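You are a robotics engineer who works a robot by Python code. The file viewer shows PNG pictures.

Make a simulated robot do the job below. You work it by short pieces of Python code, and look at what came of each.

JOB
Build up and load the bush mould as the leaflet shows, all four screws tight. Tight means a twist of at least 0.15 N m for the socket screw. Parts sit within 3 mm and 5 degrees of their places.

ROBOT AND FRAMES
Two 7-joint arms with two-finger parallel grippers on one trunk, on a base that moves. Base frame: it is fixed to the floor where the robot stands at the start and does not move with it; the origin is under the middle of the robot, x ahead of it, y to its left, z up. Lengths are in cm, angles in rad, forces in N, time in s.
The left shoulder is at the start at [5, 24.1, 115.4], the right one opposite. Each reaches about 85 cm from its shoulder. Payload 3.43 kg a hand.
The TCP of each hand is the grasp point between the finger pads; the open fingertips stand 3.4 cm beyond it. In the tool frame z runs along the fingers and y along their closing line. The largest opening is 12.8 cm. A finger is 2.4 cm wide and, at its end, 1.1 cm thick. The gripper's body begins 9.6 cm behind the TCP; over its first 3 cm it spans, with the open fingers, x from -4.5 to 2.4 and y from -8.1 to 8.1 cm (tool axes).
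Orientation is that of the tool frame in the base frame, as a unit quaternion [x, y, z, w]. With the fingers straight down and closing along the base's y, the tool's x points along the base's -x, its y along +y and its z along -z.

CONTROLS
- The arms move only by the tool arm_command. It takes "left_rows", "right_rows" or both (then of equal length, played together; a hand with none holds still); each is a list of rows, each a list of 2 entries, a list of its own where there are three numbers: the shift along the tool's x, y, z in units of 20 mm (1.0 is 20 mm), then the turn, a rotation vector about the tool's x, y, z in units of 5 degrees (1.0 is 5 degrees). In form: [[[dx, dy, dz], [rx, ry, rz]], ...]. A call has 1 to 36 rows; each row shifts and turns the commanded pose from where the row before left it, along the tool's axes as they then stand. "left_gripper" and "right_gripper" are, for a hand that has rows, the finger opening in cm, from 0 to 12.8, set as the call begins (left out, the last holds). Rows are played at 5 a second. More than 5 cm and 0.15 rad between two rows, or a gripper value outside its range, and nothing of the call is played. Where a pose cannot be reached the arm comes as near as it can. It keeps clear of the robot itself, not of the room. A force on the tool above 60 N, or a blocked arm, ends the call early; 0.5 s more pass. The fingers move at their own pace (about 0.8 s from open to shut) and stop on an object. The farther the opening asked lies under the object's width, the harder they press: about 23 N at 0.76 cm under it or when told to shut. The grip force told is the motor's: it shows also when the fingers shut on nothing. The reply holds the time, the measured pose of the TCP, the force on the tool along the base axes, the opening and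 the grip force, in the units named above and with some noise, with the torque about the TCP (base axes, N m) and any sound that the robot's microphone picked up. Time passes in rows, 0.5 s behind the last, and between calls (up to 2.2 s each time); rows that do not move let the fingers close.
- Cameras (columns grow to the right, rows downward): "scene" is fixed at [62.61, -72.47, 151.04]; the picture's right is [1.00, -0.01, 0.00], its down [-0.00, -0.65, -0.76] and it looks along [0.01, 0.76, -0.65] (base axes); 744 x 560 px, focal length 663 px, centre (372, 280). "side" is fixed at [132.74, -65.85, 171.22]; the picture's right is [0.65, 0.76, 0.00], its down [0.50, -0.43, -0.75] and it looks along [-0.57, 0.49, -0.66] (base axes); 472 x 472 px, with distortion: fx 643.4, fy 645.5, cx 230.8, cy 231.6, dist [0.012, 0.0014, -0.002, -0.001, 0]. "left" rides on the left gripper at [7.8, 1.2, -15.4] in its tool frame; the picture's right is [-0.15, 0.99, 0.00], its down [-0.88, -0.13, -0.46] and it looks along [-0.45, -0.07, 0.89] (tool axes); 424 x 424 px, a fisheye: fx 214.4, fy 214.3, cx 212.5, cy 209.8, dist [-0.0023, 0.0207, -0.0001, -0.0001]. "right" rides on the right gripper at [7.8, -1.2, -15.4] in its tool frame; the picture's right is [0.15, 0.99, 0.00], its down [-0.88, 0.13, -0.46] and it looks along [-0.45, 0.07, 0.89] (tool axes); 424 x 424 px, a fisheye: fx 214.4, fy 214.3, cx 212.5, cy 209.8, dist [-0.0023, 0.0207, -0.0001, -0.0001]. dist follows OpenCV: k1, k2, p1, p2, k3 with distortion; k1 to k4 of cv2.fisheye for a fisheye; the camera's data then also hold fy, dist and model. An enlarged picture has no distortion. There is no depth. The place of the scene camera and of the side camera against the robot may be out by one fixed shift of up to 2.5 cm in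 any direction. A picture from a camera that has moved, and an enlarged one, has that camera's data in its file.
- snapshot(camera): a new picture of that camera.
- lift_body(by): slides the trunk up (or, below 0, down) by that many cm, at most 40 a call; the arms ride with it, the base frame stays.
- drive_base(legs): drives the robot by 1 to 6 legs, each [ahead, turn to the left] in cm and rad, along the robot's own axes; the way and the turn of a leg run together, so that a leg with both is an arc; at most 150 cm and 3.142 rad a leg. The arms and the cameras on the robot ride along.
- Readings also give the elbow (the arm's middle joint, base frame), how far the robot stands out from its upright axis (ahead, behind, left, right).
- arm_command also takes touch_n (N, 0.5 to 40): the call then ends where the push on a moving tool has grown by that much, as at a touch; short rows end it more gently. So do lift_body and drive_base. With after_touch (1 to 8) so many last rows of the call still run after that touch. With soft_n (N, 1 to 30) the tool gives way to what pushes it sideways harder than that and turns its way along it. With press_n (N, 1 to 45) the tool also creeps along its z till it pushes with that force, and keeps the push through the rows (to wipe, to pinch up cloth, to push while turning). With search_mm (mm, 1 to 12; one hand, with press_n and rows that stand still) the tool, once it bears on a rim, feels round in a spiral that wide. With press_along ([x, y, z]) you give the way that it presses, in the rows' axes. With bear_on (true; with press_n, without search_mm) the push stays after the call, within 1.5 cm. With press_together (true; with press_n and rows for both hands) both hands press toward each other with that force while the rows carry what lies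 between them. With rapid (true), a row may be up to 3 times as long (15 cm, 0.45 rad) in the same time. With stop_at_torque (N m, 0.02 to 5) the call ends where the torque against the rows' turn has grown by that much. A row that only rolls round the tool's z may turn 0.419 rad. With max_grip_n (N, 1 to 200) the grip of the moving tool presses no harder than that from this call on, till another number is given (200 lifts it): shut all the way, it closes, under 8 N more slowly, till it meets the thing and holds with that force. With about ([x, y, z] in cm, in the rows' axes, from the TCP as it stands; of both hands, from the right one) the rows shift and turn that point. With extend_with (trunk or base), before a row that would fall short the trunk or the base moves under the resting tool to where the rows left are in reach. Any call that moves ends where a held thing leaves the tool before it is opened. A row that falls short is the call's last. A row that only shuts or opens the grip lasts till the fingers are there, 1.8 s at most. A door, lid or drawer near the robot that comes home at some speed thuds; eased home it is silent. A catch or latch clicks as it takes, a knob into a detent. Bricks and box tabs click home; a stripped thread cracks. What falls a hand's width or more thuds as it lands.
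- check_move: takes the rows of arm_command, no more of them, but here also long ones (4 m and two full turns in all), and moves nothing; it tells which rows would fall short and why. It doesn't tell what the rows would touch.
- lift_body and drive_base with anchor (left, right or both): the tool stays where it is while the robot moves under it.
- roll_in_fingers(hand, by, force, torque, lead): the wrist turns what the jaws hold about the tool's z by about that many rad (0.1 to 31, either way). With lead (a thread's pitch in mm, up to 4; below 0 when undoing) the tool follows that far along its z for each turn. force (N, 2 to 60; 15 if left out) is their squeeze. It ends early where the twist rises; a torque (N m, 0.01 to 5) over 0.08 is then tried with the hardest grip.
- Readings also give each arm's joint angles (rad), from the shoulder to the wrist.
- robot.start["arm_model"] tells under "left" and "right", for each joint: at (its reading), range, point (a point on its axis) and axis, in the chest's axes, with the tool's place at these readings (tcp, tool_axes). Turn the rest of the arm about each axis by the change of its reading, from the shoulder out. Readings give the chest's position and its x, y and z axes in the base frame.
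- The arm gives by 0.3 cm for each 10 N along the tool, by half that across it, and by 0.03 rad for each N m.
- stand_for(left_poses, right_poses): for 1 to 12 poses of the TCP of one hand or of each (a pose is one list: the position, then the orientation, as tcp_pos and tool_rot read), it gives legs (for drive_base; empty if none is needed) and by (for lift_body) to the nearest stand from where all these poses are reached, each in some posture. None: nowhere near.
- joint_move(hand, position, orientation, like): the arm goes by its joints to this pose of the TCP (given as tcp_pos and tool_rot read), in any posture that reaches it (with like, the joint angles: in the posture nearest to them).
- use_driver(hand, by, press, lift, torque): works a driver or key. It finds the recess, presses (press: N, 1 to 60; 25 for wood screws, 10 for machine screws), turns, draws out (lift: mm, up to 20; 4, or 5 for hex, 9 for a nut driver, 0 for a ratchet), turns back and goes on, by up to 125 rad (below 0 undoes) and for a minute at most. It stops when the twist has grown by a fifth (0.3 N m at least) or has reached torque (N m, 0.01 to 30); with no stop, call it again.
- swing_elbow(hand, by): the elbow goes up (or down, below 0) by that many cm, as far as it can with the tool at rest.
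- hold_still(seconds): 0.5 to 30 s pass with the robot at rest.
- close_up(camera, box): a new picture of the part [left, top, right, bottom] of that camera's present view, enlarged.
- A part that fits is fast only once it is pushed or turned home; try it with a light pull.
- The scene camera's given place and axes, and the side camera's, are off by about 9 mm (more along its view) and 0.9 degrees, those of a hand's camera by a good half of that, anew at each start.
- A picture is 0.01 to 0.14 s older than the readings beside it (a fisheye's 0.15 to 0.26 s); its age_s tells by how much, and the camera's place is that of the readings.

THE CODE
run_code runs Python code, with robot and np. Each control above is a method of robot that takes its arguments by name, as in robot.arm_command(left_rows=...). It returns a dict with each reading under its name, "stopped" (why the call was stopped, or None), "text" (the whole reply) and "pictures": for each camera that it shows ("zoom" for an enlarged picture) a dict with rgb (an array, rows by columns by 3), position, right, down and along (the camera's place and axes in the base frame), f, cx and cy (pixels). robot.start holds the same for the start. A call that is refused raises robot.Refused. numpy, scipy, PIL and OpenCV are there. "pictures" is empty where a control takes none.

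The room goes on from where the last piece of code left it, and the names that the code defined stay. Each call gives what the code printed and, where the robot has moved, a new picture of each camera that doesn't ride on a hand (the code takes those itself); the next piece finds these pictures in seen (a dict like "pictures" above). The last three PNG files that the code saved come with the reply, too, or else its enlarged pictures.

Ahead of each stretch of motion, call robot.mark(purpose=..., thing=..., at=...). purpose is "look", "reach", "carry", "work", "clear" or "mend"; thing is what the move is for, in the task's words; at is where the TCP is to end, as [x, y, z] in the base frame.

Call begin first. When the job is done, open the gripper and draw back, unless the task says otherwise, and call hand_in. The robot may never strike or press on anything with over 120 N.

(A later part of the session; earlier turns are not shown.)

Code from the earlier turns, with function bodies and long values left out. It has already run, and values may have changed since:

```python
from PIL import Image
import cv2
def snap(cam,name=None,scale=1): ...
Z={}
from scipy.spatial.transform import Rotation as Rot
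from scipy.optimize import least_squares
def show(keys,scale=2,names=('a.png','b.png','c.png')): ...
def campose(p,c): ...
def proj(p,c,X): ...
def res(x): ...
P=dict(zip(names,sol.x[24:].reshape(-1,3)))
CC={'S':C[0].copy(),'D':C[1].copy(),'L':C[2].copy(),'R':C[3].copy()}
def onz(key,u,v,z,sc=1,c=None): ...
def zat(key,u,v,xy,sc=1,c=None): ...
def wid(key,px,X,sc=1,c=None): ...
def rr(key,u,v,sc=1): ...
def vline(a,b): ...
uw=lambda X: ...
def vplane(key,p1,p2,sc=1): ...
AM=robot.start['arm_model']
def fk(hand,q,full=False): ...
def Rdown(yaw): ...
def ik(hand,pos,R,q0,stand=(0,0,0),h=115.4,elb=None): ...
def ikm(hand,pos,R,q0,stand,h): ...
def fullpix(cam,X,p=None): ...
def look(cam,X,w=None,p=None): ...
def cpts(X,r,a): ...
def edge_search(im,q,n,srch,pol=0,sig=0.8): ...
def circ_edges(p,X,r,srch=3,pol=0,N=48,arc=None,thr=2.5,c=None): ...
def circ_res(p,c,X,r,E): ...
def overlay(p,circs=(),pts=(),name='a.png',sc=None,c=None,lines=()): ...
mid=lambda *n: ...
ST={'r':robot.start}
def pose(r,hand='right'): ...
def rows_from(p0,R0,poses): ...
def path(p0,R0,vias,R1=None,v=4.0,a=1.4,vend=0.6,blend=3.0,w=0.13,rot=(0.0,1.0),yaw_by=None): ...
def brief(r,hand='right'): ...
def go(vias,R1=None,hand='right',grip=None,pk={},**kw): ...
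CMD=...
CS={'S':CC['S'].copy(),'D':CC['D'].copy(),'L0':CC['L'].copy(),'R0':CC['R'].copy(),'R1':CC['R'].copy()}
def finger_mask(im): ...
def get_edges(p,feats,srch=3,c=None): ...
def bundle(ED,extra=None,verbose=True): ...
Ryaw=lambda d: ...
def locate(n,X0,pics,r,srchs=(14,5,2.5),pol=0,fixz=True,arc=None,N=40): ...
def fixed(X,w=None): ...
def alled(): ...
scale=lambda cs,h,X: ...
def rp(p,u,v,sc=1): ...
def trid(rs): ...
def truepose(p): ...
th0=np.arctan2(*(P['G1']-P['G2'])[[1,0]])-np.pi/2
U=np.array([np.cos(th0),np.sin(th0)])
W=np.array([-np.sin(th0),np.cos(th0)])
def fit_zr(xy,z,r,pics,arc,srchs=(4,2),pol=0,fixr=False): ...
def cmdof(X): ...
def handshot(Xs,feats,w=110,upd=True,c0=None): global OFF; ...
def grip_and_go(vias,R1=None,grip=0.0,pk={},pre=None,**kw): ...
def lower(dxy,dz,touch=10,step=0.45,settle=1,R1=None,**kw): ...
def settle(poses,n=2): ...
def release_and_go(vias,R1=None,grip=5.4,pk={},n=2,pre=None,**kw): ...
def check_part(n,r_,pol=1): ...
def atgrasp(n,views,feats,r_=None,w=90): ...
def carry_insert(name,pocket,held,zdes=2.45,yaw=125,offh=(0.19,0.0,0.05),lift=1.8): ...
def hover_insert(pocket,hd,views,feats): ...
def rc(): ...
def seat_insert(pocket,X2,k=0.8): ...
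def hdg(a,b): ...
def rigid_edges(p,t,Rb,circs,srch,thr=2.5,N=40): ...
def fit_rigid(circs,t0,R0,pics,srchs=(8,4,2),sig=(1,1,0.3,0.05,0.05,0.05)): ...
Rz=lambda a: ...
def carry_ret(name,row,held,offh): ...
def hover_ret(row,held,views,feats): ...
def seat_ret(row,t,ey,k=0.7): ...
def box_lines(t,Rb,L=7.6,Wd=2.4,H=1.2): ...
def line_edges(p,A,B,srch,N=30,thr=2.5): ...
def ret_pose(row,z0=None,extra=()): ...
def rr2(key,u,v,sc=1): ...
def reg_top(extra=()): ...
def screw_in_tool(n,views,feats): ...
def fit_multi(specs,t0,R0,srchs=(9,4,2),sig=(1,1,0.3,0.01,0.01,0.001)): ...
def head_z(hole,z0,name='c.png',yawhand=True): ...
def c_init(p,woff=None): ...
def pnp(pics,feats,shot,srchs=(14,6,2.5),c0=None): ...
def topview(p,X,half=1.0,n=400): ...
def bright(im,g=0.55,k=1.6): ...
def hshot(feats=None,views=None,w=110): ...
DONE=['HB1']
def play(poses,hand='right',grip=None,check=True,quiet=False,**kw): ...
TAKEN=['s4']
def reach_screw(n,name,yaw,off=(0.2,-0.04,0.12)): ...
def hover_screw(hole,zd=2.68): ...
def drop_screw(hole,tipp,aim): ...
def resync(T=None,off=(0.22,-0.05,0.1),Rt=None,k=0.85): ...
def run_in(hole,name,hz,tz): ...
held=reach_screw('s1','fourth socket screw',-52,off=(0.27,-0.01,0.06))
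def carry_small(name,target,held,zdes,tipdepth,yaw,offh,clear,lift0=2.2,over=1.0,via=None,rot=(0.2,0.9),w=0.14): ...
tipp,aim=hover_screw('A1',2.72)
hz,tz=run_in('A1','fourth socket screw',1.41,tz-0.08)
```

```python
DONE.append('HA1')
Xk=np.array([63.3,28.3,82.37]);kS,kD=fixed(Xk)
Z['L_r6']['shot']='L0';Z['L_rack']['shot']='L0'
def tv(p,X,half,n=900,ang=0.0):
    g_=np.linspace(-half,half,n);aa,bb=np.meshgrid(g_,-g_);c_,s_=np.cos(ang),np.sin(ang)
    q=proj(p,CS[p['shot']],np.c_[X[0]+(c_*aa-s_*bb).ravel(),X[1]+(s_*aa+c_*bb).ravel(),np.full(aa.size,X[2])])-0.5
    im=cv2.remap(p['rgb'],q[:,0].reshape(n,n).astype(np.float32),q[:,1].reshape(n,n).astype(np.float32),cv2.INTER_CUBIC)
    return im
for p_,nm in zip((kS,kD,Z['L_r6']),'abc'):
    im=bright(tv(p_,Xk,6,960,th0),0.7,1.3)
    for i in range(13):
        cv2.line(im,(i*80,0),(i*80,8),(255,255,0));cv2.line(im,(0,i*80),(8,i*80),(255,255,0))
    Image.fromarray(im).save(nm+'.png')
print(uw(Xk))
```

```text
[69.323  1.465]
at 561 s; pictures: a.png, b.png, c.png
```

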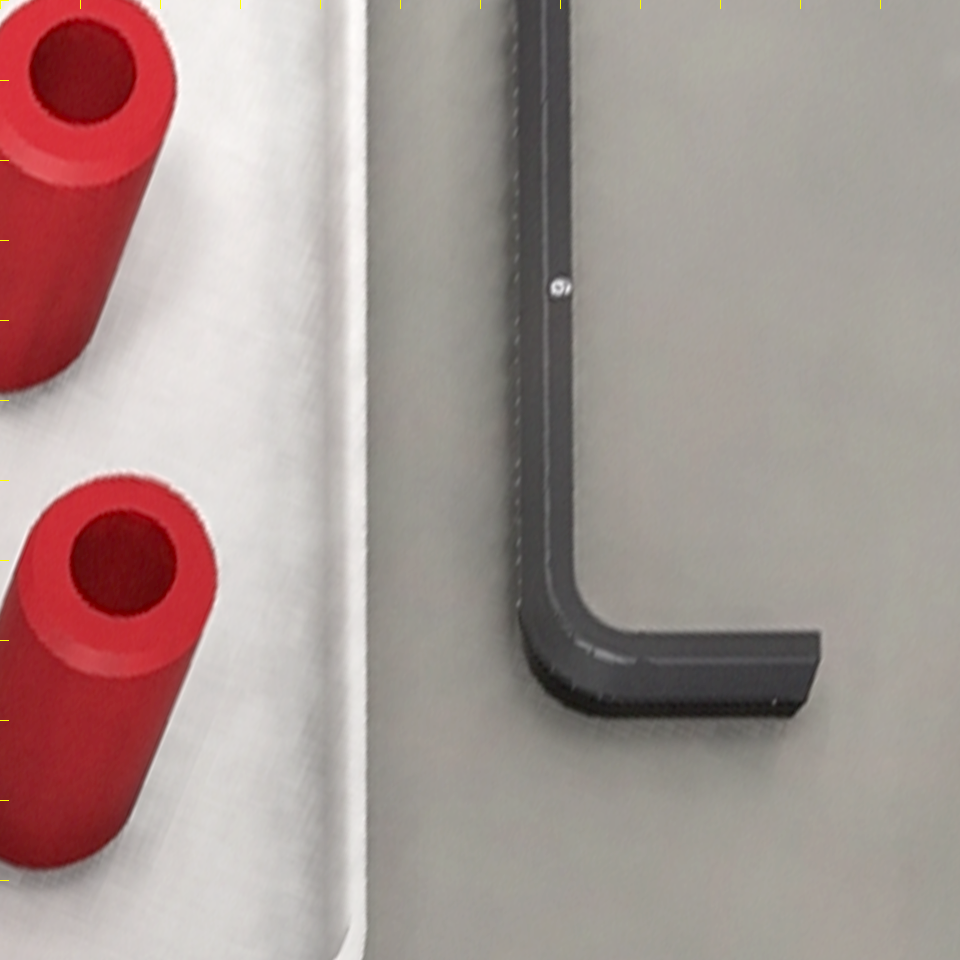

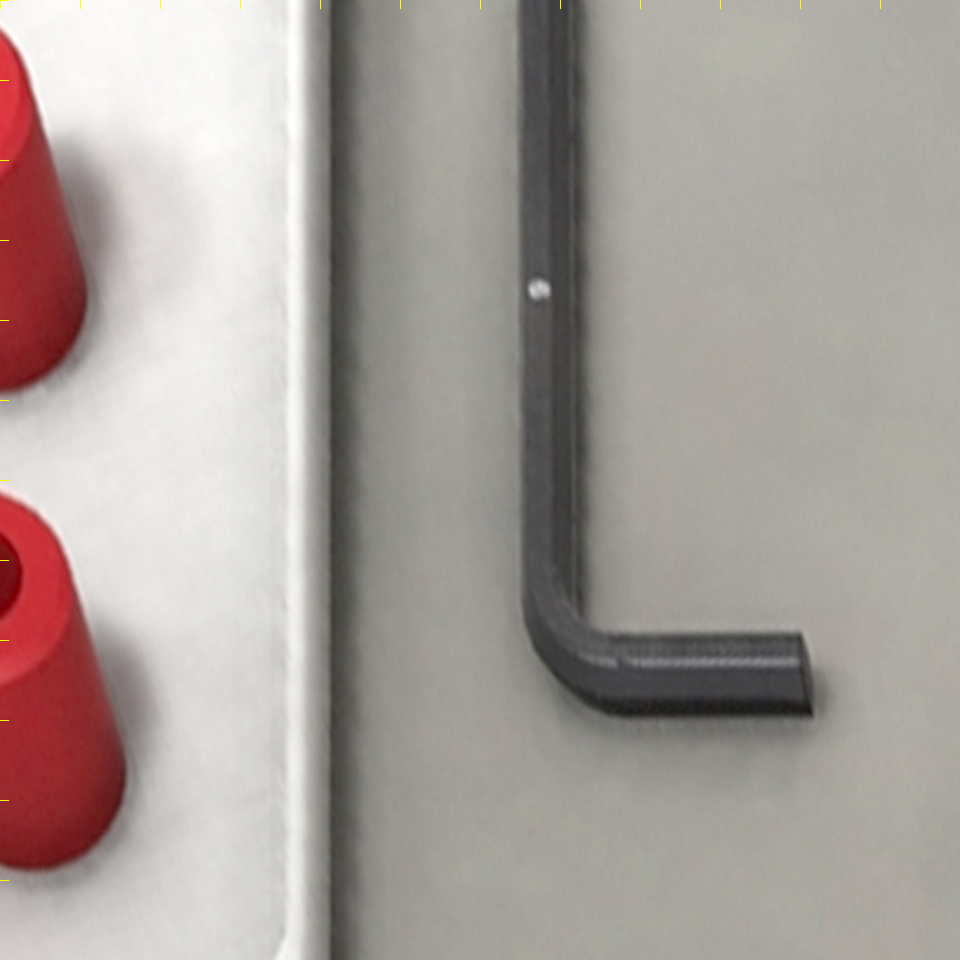

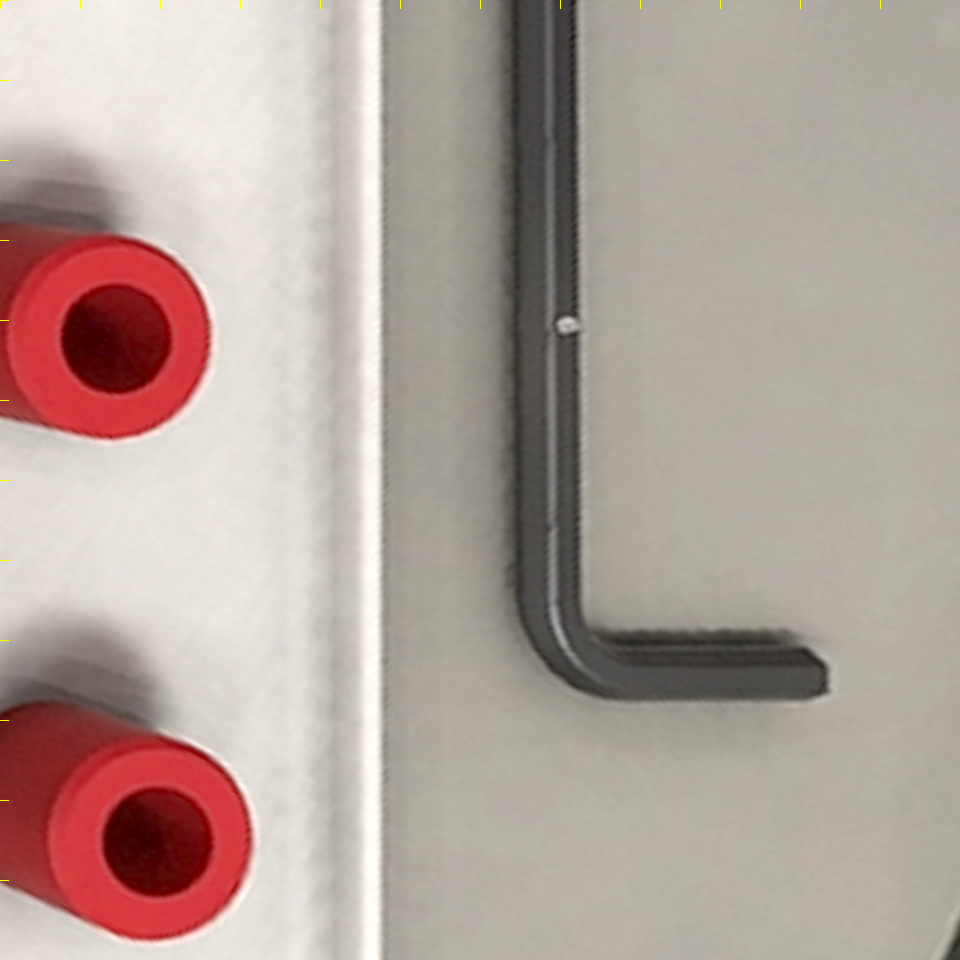

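```python
UW=lambda u,w,z:np.r_[u*U+w*W,z]
Image.fromarray(np.hstack([bright(tv(p_,UW(70.2,7.5,82.36),2,480,th0),0.7,1.3) for p_ in (kS,kD,Z['L_r6'])])).save('a.png')
K0=UW(70.185,-0.947,82.36);Rx=lambda d:Rot.from_euler('x',d,degrees=True).as_matrix()
Kt=np.array([-2.05,0,3.1]);tipt=Kt+[0,-9.0,0]
OFFK=np.array([0.25,-0.08,0.05])
gk=K0-Ryaw(0.3)@Kt-OFFK
def swing(p0,vias,ang0,ang1,n,ys=(0.1,0.9),ps=(0.25,0.95),blend=4.0):
    pts=path(p0,np.eye(3),vias,v=0.25,a=0.25,vend=0.25,blend=blend) if False else None
    P_=[np.array(p0,float)]+[np.array(v,float) for v in vias];dense=[P_[0]]
    for i in range(1,len(P_)-1):
        A,B,Cc=P_[i-1],P_[i],P_[i+1];la,lb=np.linalg.norm(B-A),np.linalg.norm(Cc-B);bl=blend[i-1] if np.ndim(blend) else blend
        s_,e_=B+(A-B)/la*min(bl,0.6*la),B+(Cc-B)/lb*min(bl,0.6*lb if i==len(P_)-2 else 0.4*lb)
        dense+=[(1-t)**2*s_+2*t*(1-t)*B+t*t*e_ for t in np.linspace(0,1,12)]
    dense=np.array(dense+[P_[-1]]);S=np.r_[0,np.cumsum(np.linalg.norm(np.diff(dense,axis=0),axis=1))]
    def ease(t,e=0.18):
        t=np.clip(t,0,1);return np.where(t<e,t*t/(2*e),np.where(t>1-e,1-e-(1-t)**2/(2*e),t-e/2))/(1-e)
    out=[]
    for t in np.arange(1,n+1)/n:
        pp=np.array([np.interp(ease(t)*S[-1],S,dense[:,j]) for j in range(3)])
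        yw=ang0[0]+(ang1[0]-ang0[0])*ease((t-ys[0])/(ys[1]-ys[0]),0.12);pt=ang0[1]+(ang1[1]-ang0[1])*ease((t-ps[0])/(ps[1]-ps[0]),0.12)
        out.append((pp,Ryaw(float(yw))@Rx(float(pt))))
    return out
def chk(poses,step=1):
    return robot.check_move(right_rows=rows_from(*CMD['right'],poses[step-1::step]))['text']
for h in (45,60,75):
    Rh=Ryaw(h+90)@Rx(-90);hov=np.r_[P['IB2'][:2],86.7]-Rh@tipt
    sw=swing(gk,[gk+[0,0,9],hov+[0,0,4],hov],(0.3,0),(h+90,-90),30,blend=[6,3])
    print(h,chk([(gk+[0,0,7],Ryaw(0)),(gk,Ryaw(0))]+sw))
    q=np.array(ST['r']['right_joint angles']);stand=(9.67,3.27,0.652)
    for pp,RR in [(gk+[0,0,7],Ryaw(0)),(gk,Ryaw(0))]+sw[2::3]:
        q,e,pts=ik('right',pp,RR,q,stand)
    print('   end q',q.round(2),uw(pts[3]).round(0),pts[3,2].round(0),e.round(2))
```

```text
45 right hand would fall short: row 21, 22, 23, 24, 25, 26, 27, 28, 29, 30, 31, 32 (row 21: joint 4 at its end (1 is at the shoulder); short by 1.7 cm and 0.122 rad; another posture of the arm reaches the last pose; with extend_with the robot looks for a place from which the rows are in reach)
   end q [ 2.19  2.57 -2.36  2.22 -0.78  0.7  -3.  ] [  6. -45.] 100.0 3.35
60 right hand would fall short: row 21, 22, 23, 24, 25, 26, 27, 28, 29, 30, 31, 32 (row 21: joint 4 at its end (1 is at the shoulder); short by 2.0 cm and 0.157 rad; another posture of the arm reaches the last pose; with extend_with the robot looks for a place from which the rows are in reach)
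   end q [ 2.43  2.57 -2.35  1.98 -0.78  1.15 -3.  ] [ 11. -44.] 95.0 1.43
75 right hand would fall short: row 21, 22, 23, 24 (row 21: joint 4 at its end (1 is at the shoulder); short by 1.5 cm and 0.122 rad; another posture of the arm reaches the last pose; with extend_with the robot looks for a place from which the rows are in reach)
   end q [ 0.67  1.77 -1.54  1.74 -2.73 -1.28 -0.93] [ 26. -53.] 119.0 0.0
at 561 s; pictures: scene, side, a.png
```

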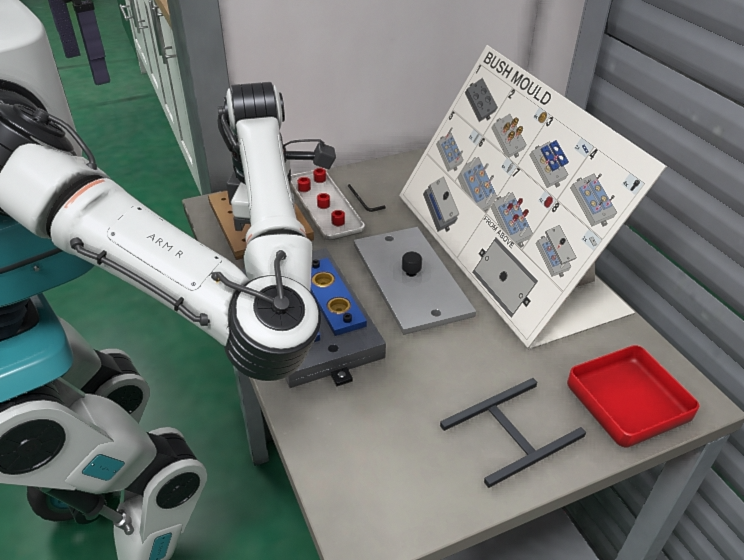

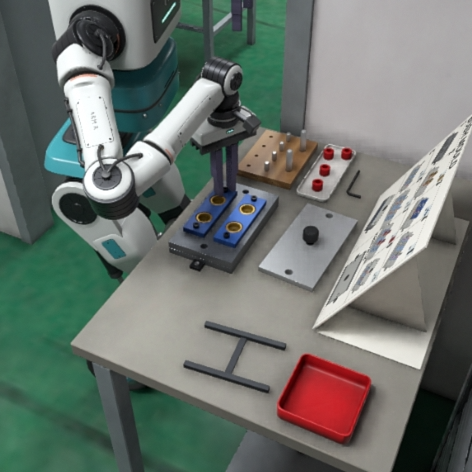

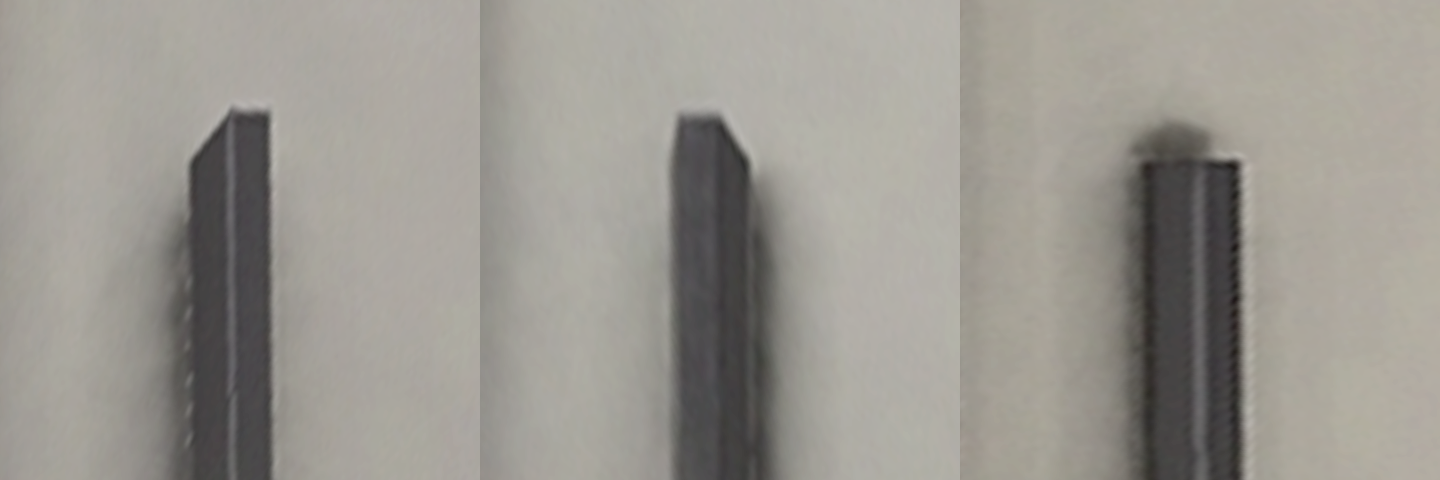

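```python
import inspect
a=snap('scene','a.png',1.5);b=snap('side','b.png',2);c=snap('right','c.png',2)
print(AM['right'])
```

```text
{'at': [1.80293, 0.53931, -1.2617, 1.94308, -1.21353, 1.88461, -1.64951], 'range': [[-1.15192, 2.96706], [-0.40143, 2.56563], [-2.56563, 2.56563], [0.03491, 2.51327], [-2.86234, 2.86234], [-2.00713, 2.00713], [-3.00197, 3.00197]], 'point': [[5.0, -17.68, 0.0], [5.0, -24.12, 0.0], [12.77, -28.89, 1.84], [31.7, -38.4, 6.94], [34.27, -29.66, 10.57], [35.79, -10.32, 16.87], [35.79, -10.32, 11.37]], 'axis': [[0.0, -1.0, 0.0], [0.2301, 0.0, -0.9732], [0.835, -0.5135, 0.1974], [-0.3712, -0.261, 0.8911], [0.0746, 0.9482, 0.3088], [-0.9969, 0.0783, 0.0002], [-0.0002, 0.0001, -1.0]], 'slides': [False, False, False, False, False, False, False], 'tcp': [35.78, -10.31, -6.73], 'tool_axes': [[-1.0, -0.0003, 0.0002], [-0.0003, 1.0, 0.0001], [-0.0002, 0.0001, -1.0]]}
at 561 s; pictures: a.png, b.png, c.png
```

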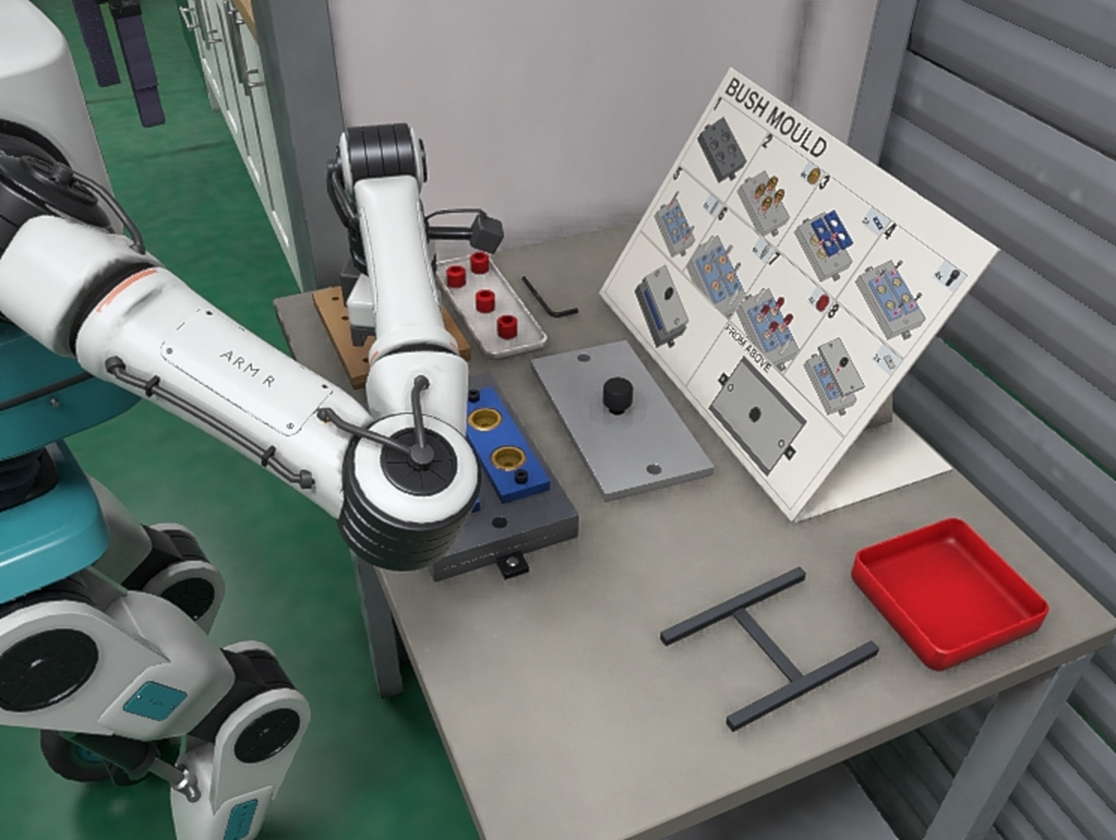

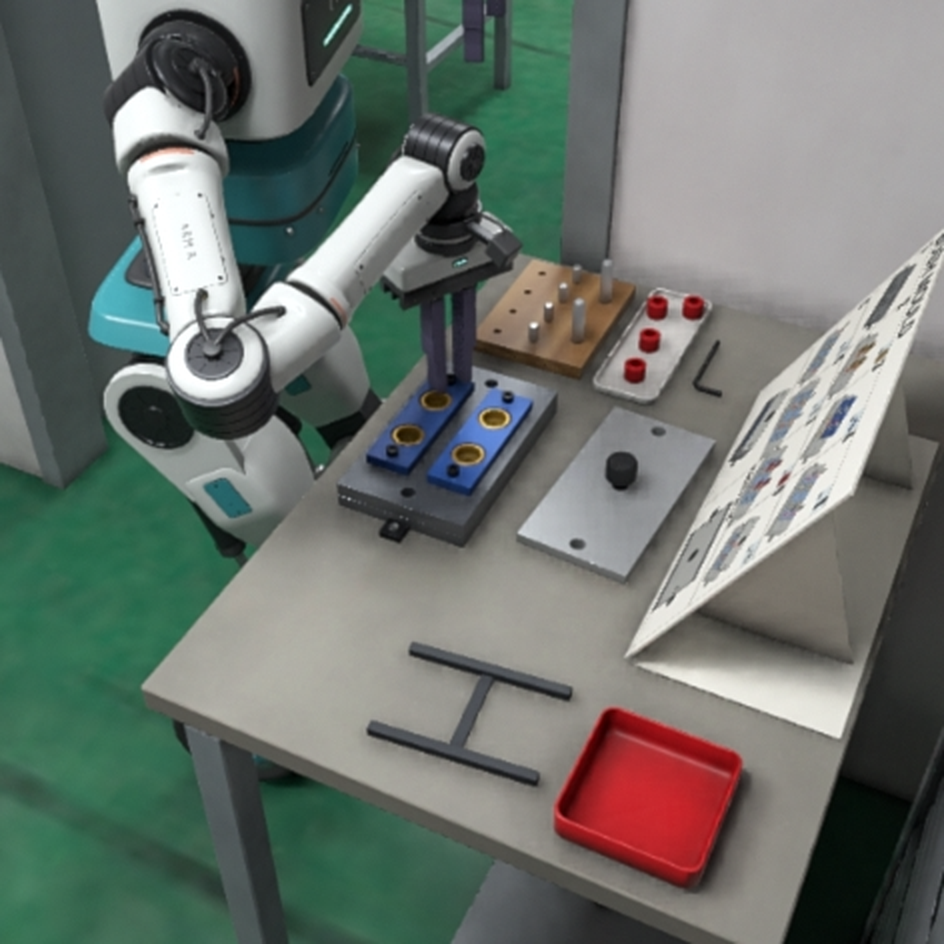

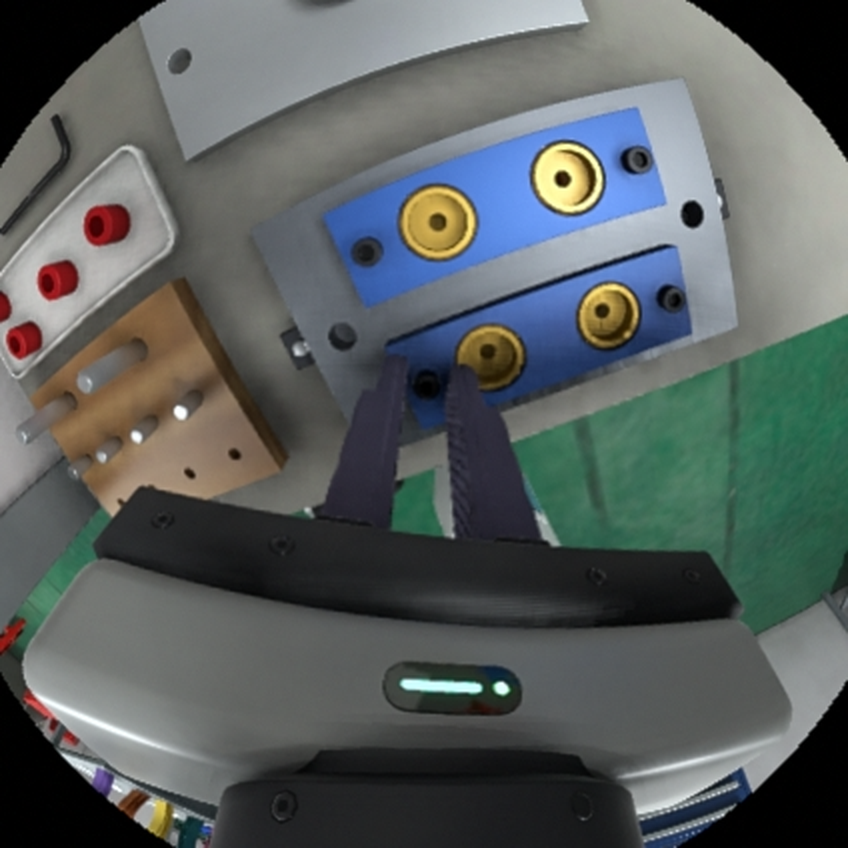

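```python
Ry=lambda d:Rot.from_euler('y',d,degrees=True).as_matrix()
r=ST['r'];q0=np.array(r['right_joint angles']);ch=np.array(r['chest position']);print(ch,{k:v for k,v in r.items() if 'chest' in k})
stand=(ch[0],ch[1],np.arctan2(r['chest x axis'][1],r['chest x axis'][0]) if 'chest x axis' in r else 0)
def iks(poses,q,show_=1):
    out=[]
    for i,(p,R) in enumerate(poses):
        q,e,pts=ik('right',p,R,q,stand,ch[2]);out.append(q)
        if i%show_==0 or i==len(poses)-1: print(i,q.round(2),'e',round(e,2),'elb',pts[3].round(0),'wr',pts[5].round(0))
    return q
gA=UW(70.185,2.0,82.06+3.4)
for yw in (-90,):
    ps=path(*CMD['right'],[CMD['right'][0]+[0,0,6],gA+[0,0,9],gA],Ryaw(yw))
    q1=iks(ps,q0,3);print(chk(ps))
```

```text
[  9.67   3.27 115.58] {'chest position': [9.67, 3.27, 115.58], 'chest axes': [[0.7949, 0.6068, 0.0], [-0.6068, 0.7949, 0.0], [0.0, 0.0, 1.0]]}
0 [ 1.14  0.16 -1.14  1.71 -1.96  1.95  1.54] e 0.0 elb [ 43. -24. 104.] wr [ 50.   3. 114.]
3 [ 1.29 -0.02 -1.11  1.46 -1.93  1.97  1.73] e 0.0 elb [ 45. -18. 108.] wr [ 53.   8. 119.]
6 [ 1.45 -0.4  -1.16  0.74 -1.99  1.78  1.74] e 0.0 elb [ 42.  -7. 113.] wr [ 58.  18. 119.]
9 [ 1.61 -0.4  -1.57  0.7  -1.55  1.42  2.04] e 8.22 elb [ 42.  -7. 117.] wr [ 58.  19. 117.]
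12 [ 1.44 -0.4  -1.57  0.69 -1.7   1.32  2.25] e 9.53 elb [ 42.  -7. 112.] wr [ 58.  19. 110.]
13 [ 1.42 -0.4  -1.57  0.69 -1.71  1.31  2.27] e 9.57 elb [ 42.  -7. 112.] wr [ 58.  19. 109.]
every row is in reach
at 561 s; pictures: scene, side
```

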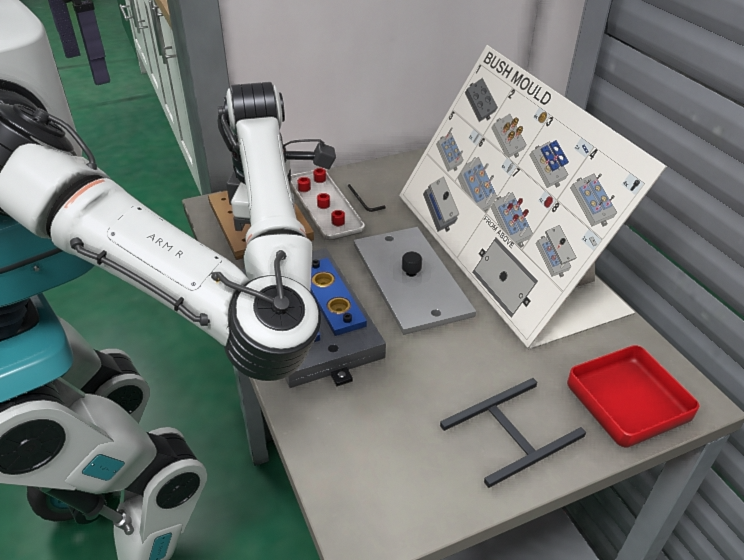

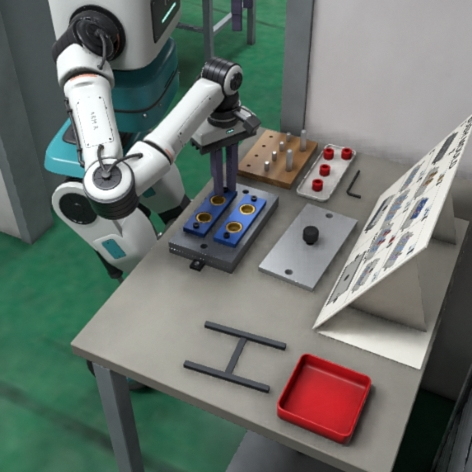

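```python
stand=(ch[0],ch[1],np.arctan2(0.6068,0.7949))
print(ik('right',*CMD['right'],q0,stand,ch[2])[0].round(2),q0)
def pthA(h,n=30,bow=None,ys=(0.1,0.85),ps=(0.2,0.95),y0=-90,z=91.5,tgt='IB2'):
    end=np.r_[P[tgt][:2],z+3]-Ryaw(h)[:,0]*3.1
    vias=[gA+[0,0,10]]+(bow or [])+[end+[0,0,5],end]
    s=swing(gA,vias,(y0,0),(h,90),n,ys,ps)
    out=[]
    def ease(t,e=0.12):
        t=np.clip(t,0,1);return np.where(t<e,t*t/(2*e),np.where(t>1-e,1-e-(1-t)**2/(2*e),t-e/2))/(1-e)
    for i,(p,_) in enumerate(s):
        t=(i+1)/n;out.append((p,Ryaw(float(y0+(h-y0)*ease((t-ys[0])/(ys[1]-ys[0]))))@Ry(float(90*ease((t-ps[0])/(ps[1]-ps[0]))))))
    return out
ps0=path(*CMD['right'],[CMD['right'][0]+[0,0,6],gA+[0,0,9],gA],Ryaw(-90))
q1=iks(ps0,q0,4)
for h in (45,70,90):
    print('h',h);pp=pthA(h);iks(pp,q1,3)
    print(chk([ps0[4],ps0[9],ps0[-1]]+pp))
```

```text
[ 0.77  1.01 -0.76  2.34 -1.8   1.9   1.92] [ 0.771  1.009 -0.757  2.347 -1.794  1.901  1.925]
0 [ 0.79  1.   -0.75  2.35 -1.77  1.92  1.95] e 0.0 elb [ 55. -25. 104.] wr [ 50.   3. 114.]
4 [ 1.12  0.76 -0.9   2.02 -1.74  2.01  2.25] e 0.0 elb [ 58. -16. 106.] wr [ 55.  11. 119.]
8 [ 1.29  0.38 -1.01  1.35 -1.95  1.93  2.33] e 0.0 elb [ 57.  -3. 108.] wr [ 62.  25. 118.]
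12 [ 1.23  0.22 -1.07  1.   -2.08  1.72  2.47] e 0.0 elb [ 55.   1. 106.] wr [ 64.  29. 110.]
13 [ 1.22  0.22 -1.08  1.   -2.09  1.71  2.48] e 0.0 elb [ 54.   1. 106.] wr [ 64.  29. 109.]
h 45
0 [ 1.22  0.22 -1.08  1.   -2.08  1.71  2.48] e 0.0 elb [ 54.   1. 106.] wr [ 64.  29. 109.]
3 [ 1.26  0.22 -1.06  1.02 -2.06  1.76  2.47] e 0.0 elb [ 55.   1. 107.] wr [ 64.  29. 112.]
6 [ 1.36  0.24 -1.06  1.05 -2.    1.85  2.21] e 0.0 elb [ 56.   1. 110.] wr [ 64.  29. 117.]
9 [ 1.38  0.37 -1.15  1.37 -2.02  1.97  2.01] e 0.0 elb [ 57.  -3. 111.] wr [ 59.  26. 119.]
12 [ 1.37  0.58 -1.25  1.83 -2.12  1.98  1.86] e 0.0 elb [ 59.  -9. 111.] wr [ 52.  20. 118.]
15 [ 1.35  0.88 -1.33  2.29 -2.32  1.84  1.67] e 0.0 elb [ 59. -18. 111.] wr [ 47.   9. 116.]
18 [ 2.36  1.21 -2.57  2.51 -2.58  1.11  1.66] e 2.96 elb [ 53. -30. 123.] wr [ 48.  -2. 113.]
21 [ 2.56  2.57 -2.43  2.51 -2.    0.93 -0.18] e 1.72 elb [ 29. -35.  94.] wr [ 49. -17. 107.]
24 [ 2.19  2.57 -2.24  2.29 -0.98  0.73 -1.18] e 0.0 elb [ 24. -39. 100.] wr [ 51. -26. 103.]
27 [ 2.16  2.57 -2.43  2.12 -0.55  0.73 -1.75] e 0.0 elb [ 23. -39. 100.] wr [ 50. -27.  95.]
29 [ 2.17  2.57 -2.45  2.1  -0.53  0.73 -1.78] e 0.0 elb [ 23. -39. 100.] wr [ 50. -27.  94.]
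right hand would fall short: row 21, 22, 23, 24, 25, 26, 27, 28, 29, 30, 31, 32, 33 (row 21: joint 4 at its end (1 is at the shoulder); short by 0.6 cm and 0.035 rad; another posture of the arm reaches the last pose; with extend_with the robot looks for a place from which the rows are in reach)
h 70
0 [ 1.22  0.22 -1.08  1.   -2.08  1.71  2.48] e 0.0 elb [ 54.   1. 106.] wr [ 64.  29. 109.]
3 [ 1.26  0.23 -1.06  1.02 -2.06  1.76  2.47] e 0.0 elb [ 55.   1. 107.] wr [ 64.  29. 112.]
6 [ 1.36  0.24 -1.07  1.05 -2.    1.85  2.15] e 0.0 elb [ 56.   1. 110.] wr [ 64.  29. 117.]
9 [ 1.38  0.39 -1.16  1.4  -2.02  1.94  1.9 ] e 0.0 elb [ 57.  -3. 111.] wr [ 59.  26. 119.]
12 [ 1.36  0.64 -1.24  1.89 -2.13  1.9   1.68] e 0.0 elb [ 59. -11. 111.] wr [ 53.  18. 118.]
15 [ 1.3   1.04 -1.27  2.33 -2.31  1.61  1.39] e 0.0 elb [ 57. -23. 111.] wr [ 49.   6. 116.]
18 [ 1.61  1.65 -1.76  2.51 -2.4   0.8   0.95] e 0.22 elb [ 47. -38. 115.] wr [ 50.  -8. 112.]
21 [ 1.98  2.08 -2.12  2.27 -1.07  0.56 -0.87] e 0.0 elb [ 36. -42. 109.] wr [ 56. -20. 108.]
24 [ 2.31  2.22 -2.32  1.89 -0.63  1.14 -1.46] e 0.0 elb [ 34. -41. 103.] wr [ 62. -28. 103.]
27 [ 2.46  2.32 -2.51  1.74 -0.56  1.25 -1.66] e 0.0 elb [ 33. -39.  99.] wr [ 62. -29.  95.]
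29 [ 2.47  2.33 -2.53  1.72 -0.56  1.26 -1.68] e 0.0 elb [ 33. -38.  99.] wr [ 62. -29.  94.]
right hand would fall short: row 22 (row 22: joint 4 at its end (1 is at the shoulder); short by 1.0 cm and 0.087 rad; another posture of the arm reaches the last pose; with extend_with the robot looks for a place from which the rows are in reach)
h 90
0 [ 1.22  0.22 -1.08  1.   -2.08  1.71  2.48] e 0.0 elb [ 54.   1. 106.] wr [ 64.  29. 109.]
3 [ 1.26  0.23 -1.06  1.02 -2.06  1.76  2.46] e 0.0 elb [ 55.   1. 107.] wr [ 64.  29. 112.]
6 [ 1.36  0.24 -1.07  1.05 -2.    1.85  2.1 ] e 0.0 elb [ 56.   1. 110.] wr [ 64.  29. 117.]
9 [ 1.38  0.4  -1.16  1.42 -2.02  1.92  1.8 ] e 0.0 elb [ 58.  -4. 111.] wr [ 59.  25. 119.]
12 [ 1.35  0.69 -1.22  1.92 -2.12  1.82  1.52] e 0.0 elb [ 59. -12. 111.] wr [ 53.  16. 118.]
15 [ 1.25  1.15 -1.22  2.33 -2.24  1.4   1.14] e 0.0 elb [ 56. -26. 112.] wr [ 51.   3. 116.]
18 [ 1.13  1.71 -1.3   2.37 -1.92  0.51  0.34] e 0.0 elb [ 45. -39. 117.] wr [ 55. -10. 112.]
21 [ 1.65  1.83 -1.88  1.99 -0.49  0.79 -1.46] e 0.0 elb [ 42. -41. 114.] wr [ 63. -21. 108.]
24 [ 1.67  1.68 -2.07  1.56 -0.11  1.37 -1.95] e 0.0 elb [ 46. -38. 114.] wr [ 71. -26. 103.]
27 [ 1.53  1.54 -2.23  1.4   0.18  1.52 -2.26] e 0.0 elb [ 49. -36. 114.] wr [ 71. -27.  95.]
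29 [ 1.51  1.52 -2.25  1.38  0.2   1.53 -2.3 ] e 0.0 elb [ 50. -35. 114.] wr [ 71. -27.  94.]
every row is in reach
at 561 s; pictures: scene, side
```

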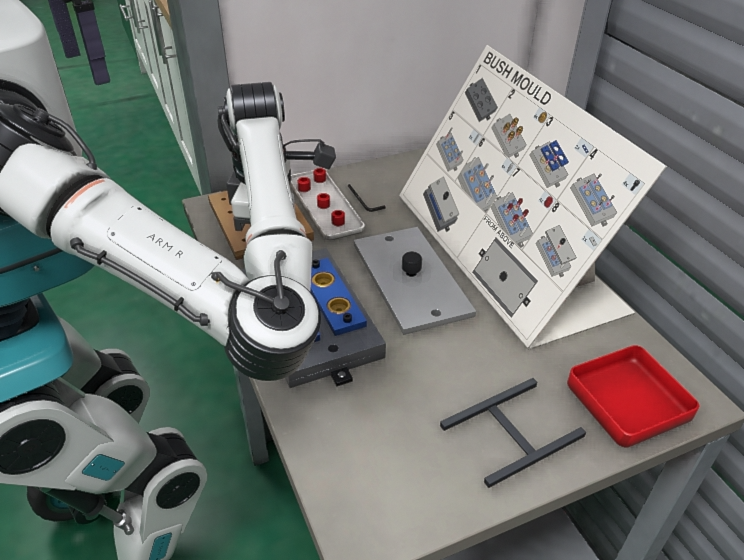

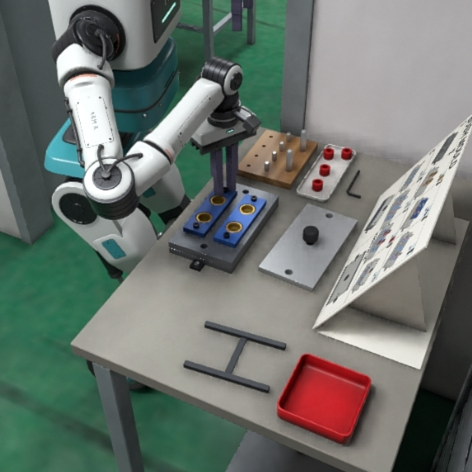

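```python
print({k:np.round(v,4) for k,v in CC.items()},{k:np.round(CS[k],4) for k in ('S','D')},list(CS)[-4:],OFFK)
pk_=fixed(UW(70.5,3,82.3),w=90)
show(pk_)
```

```text
{'S': array([ 0.679,  0.37 ,  0.769,  0.001,  0.015, -0.004]), 'D': array([ 0.467,  0.91 , -0.607, -0.001, -0.002,  0.008]), 'L': array([-0.05 ,  0.089,  0.424,  0.003,  0.004,  0.002]), 'R': array([-0.217,  0.223, -0.424, -0.005, -0.002, -0.006])} {'S': array([ 0.679,  0.37 ,  0.769,  0.001,  0.015, -0.004]), 'D': array([ 0.467,  0.91 , -0.607, -0.001, -0.002,  0.008])} ['R40', 'R41', 'R42', 'R43'] [ 0.25 -0.08  0.05]
at 561 s; pictures: a.png, b.png
```

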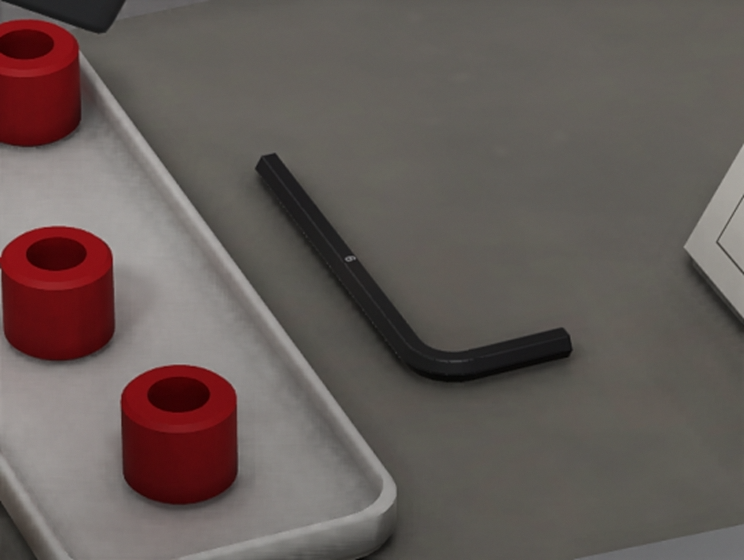

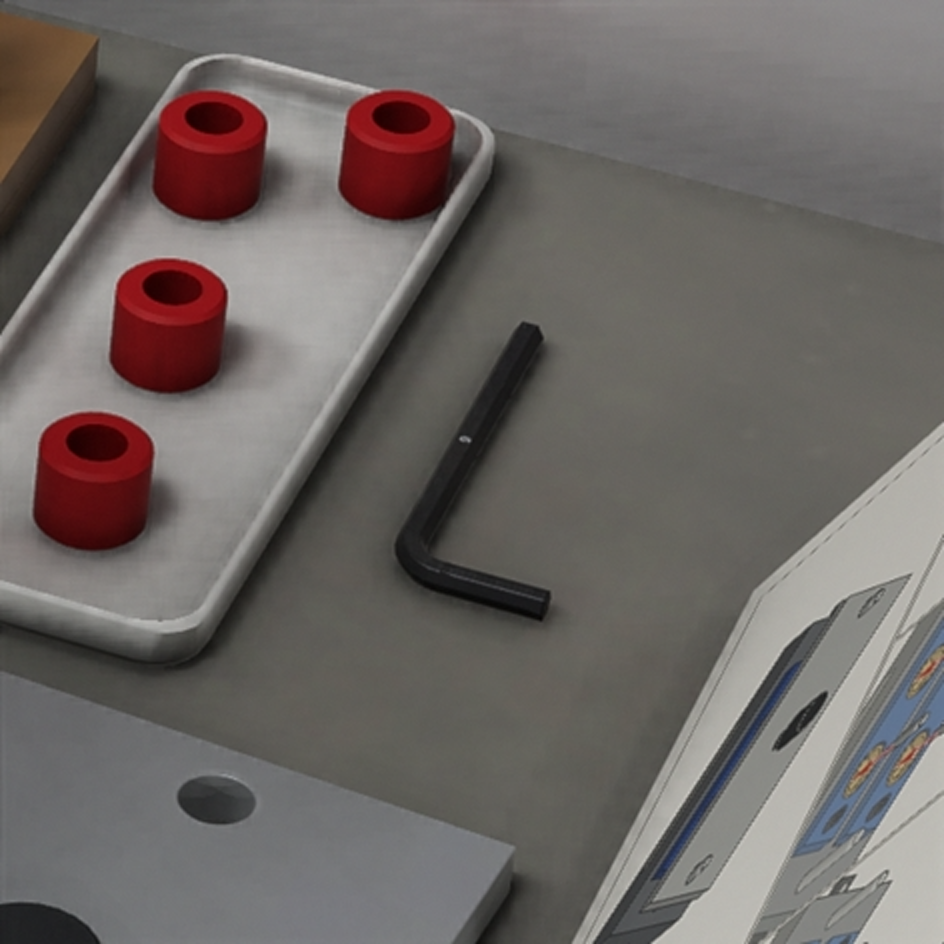

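```python
KL=[9.2,3.2];KR=0.3464
def key_samples(o,K,Rk,La=(1.0,None),Sa=(1.0,None),ends=(1,1),L=None,N=24):
    # Rk columns: a (long arm, toward tip), b (short arm), n ; returns key-frame points + outward 3D dirs
    L=L or KL;oc=Rk.T@(o-K);out=[];ang=np.radians(np.arange(6)*60.)
    for ax,ot,rng,n_,ln,en in((0,1,La,N,L[0],ends[0]),(1,0,Sa,N//2,L[1],ends[1])):
        if rng is None: continue
        e=np.eye(3)[ax];V=KR*(np.cos(ang)[:,None]*np.eye(3)[ot]+np.sin(ang)[:,None]*np.eye(3)[2])
        s0,s1=rng[0],(rng[1] or ln-0.25)
        d=e*(s0+s1)/2-oc;side=np.cross(e,d);side/=np.linalg.norm(side)
        for sg in(1,-1):
            v=V[np.argmax(sg*V@side)]
            for s in np.linspace(s0,s1,n_): out.append((e*s+v,e,sg*side,0))
        if en:
            d=e*ln-oc;d/=np.linalg.norm(d);pe=e-d*(d@e);pe/=np.linalg.norm(pe)
            for i in range(6):
                A,B=V[i],V[(i+1)%6];m=(A+B)/2;t=(B-A)/np.linalg.norm(B-A)
                if (m@d)*(e@d)<0 and abs(t@side)>0.45:
                    for f_ in(0.3,0.5,0.7): out.append((e*ln+A+(B-A)*f_,t,pe,ax+1))
    return out
def key_fit(pics,K,Rk,srchs=(10,4,2),free=(1,1,1,1,1,1),pri=(1.0,0.1),freeL=False,thr=2.5,mask=True,quiet=False,**kw):
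    x=np.zeros(8);K=np.array(K,float);sd=np.r_[np.where(np.array(free[:3])>0,pri[0],1e-4),np.where(np.array(free[3:])>0,pri[1],1e-5),[1. if freeL else 1e-4]*2]
    ps=lambda x:(K+x[:3],Rot.from_rotvec(x[3:6]).as_matrix()@Rk)
    for sr in srchs:
        Es=[];K_,R_=ps(x)
        for p in pics:
            c=CS[p['shot']];o,_=campose(p,c);S=key_samples(o,K_,R_,**{**kw,**p.get('kw',{})})
            X=np.array([s[0] for s in S]);T=np.array([s[1] for s in S]);O=np.array([s[2] for s in S]);tag=np.array([s[3] for s in S])
            dL=np.c_[(tag==1),(tag==2),0*tag].astype(float);Xw=K_+(X+dL*np.r_[x[6:8],0])@R_.T
            q=proj(p,c,Xw);t=proj(p,c,Xw+1e-3*T@R_.T)-q;t/=np.linalg.norm(t,axis=1)[:,None];n=np.c_[t[:,1],-t[:,0]]
            n*=np.sign(((proj(p,c,Xw+1e-3*O@R_.T)-q)*n).sum(1))[:,None]
            d,b,ok=edge_search(p['rgb'],q,n,sr,1);ok&=b>thr
            if mask:
                fm=finger_mask(p['rgb']) if p['k'] in 'LR' else np.zeros(p['rgb'].shape[:2],bool);H,Wd=fm.shape
                ok&=~fm[np.clip(q[:,1].astype(int),0,H-1),np.clip(q[:,0].astype(int),0,Wd-1)]
            Es.append((p,c,X[ok],dL[ok],(q+d[:,None]*n)[ok],n[ok]))
        def res(x):
            K_,R_=ps(x);return [((proj(p,c,K_+(X+dL*np.r_[x[6:8],0])@R_.T)-q)*n).sum(1) if len(X) else np.zeros(0) for p,c,X,dL,q,n in Es]
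        s=least_squares(lambda x:np.r_[np.concatenate(res(x)),x/sd],x,loss='cauchy',f_scale=max(0.6,sr/4),x_scale=np.minimum(sd,[1,1,1,.1,.1,.1,1,1]));x=s.x
    if not quiet: print('keyfit d',x[:3].round(3),'rot',np.degrees(x[3:6]).round(2),'dL',x[6:].round(2),[(len(e),round(float((abs(e)<1).mean()),2),round(float(np.mean(np.clip(e,-2,2))),2)) for e in res(x) if len(e)])
    return ps(x)
def key_overlay(p,K,Rk,name,**kw):
    c=CS[p['shot']];S=key_samples(campose(p,c)[0],K,Rk,N=14,**kw)
    overlay(p,pts=proj(p,c,K+np.array([s[0] for s in S])@Rk.T),name=name,c=c)
Uv=UW(1,0,0)-UW(0,0,0);Wv=UW(0,1,0)-UW(0,0,0)
Rk0=np.c_[Wv,Uv,np.cross(Wv,Uv)]
Kf,Rkf=key_fit(pk_,K0,Rk0,free=(1,1,1,0,0,1),freeL=True)
print(uw(Kf),Kf)
key_overlay(pk_[0],Kf,Rkf,'a.png');key_overlay(pk_[1],Kf,Rkf,'b.png')
for uv in[(395,485),(150,140)]:
    X=onz(pk_[0],*uv,83.1,c=CS['S']);print('rim',uw(X))
for uv in[(212,608),(490,160)]:
    X=onz(pk_[1],*uv,83.1,sc=2,c=CS['D']);print('rim',uw(X))
```

```text
keyfit d [ 0.004 -0.012 -0.019] rot [-0.   -0.    0.39] dL [-0.08  0.04] [(63, 0.92, 0.31), (61, 1.0, 0.26)]
[70.184 -0.96 ] [65.036 26.401 82.341]
rim [67.456 -5.393]
rim [67.599  9.07 ]
rim [67.389 -4.985]
rim [67.503 13.136]
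at 561 s; pictures: a.png, b.png
```

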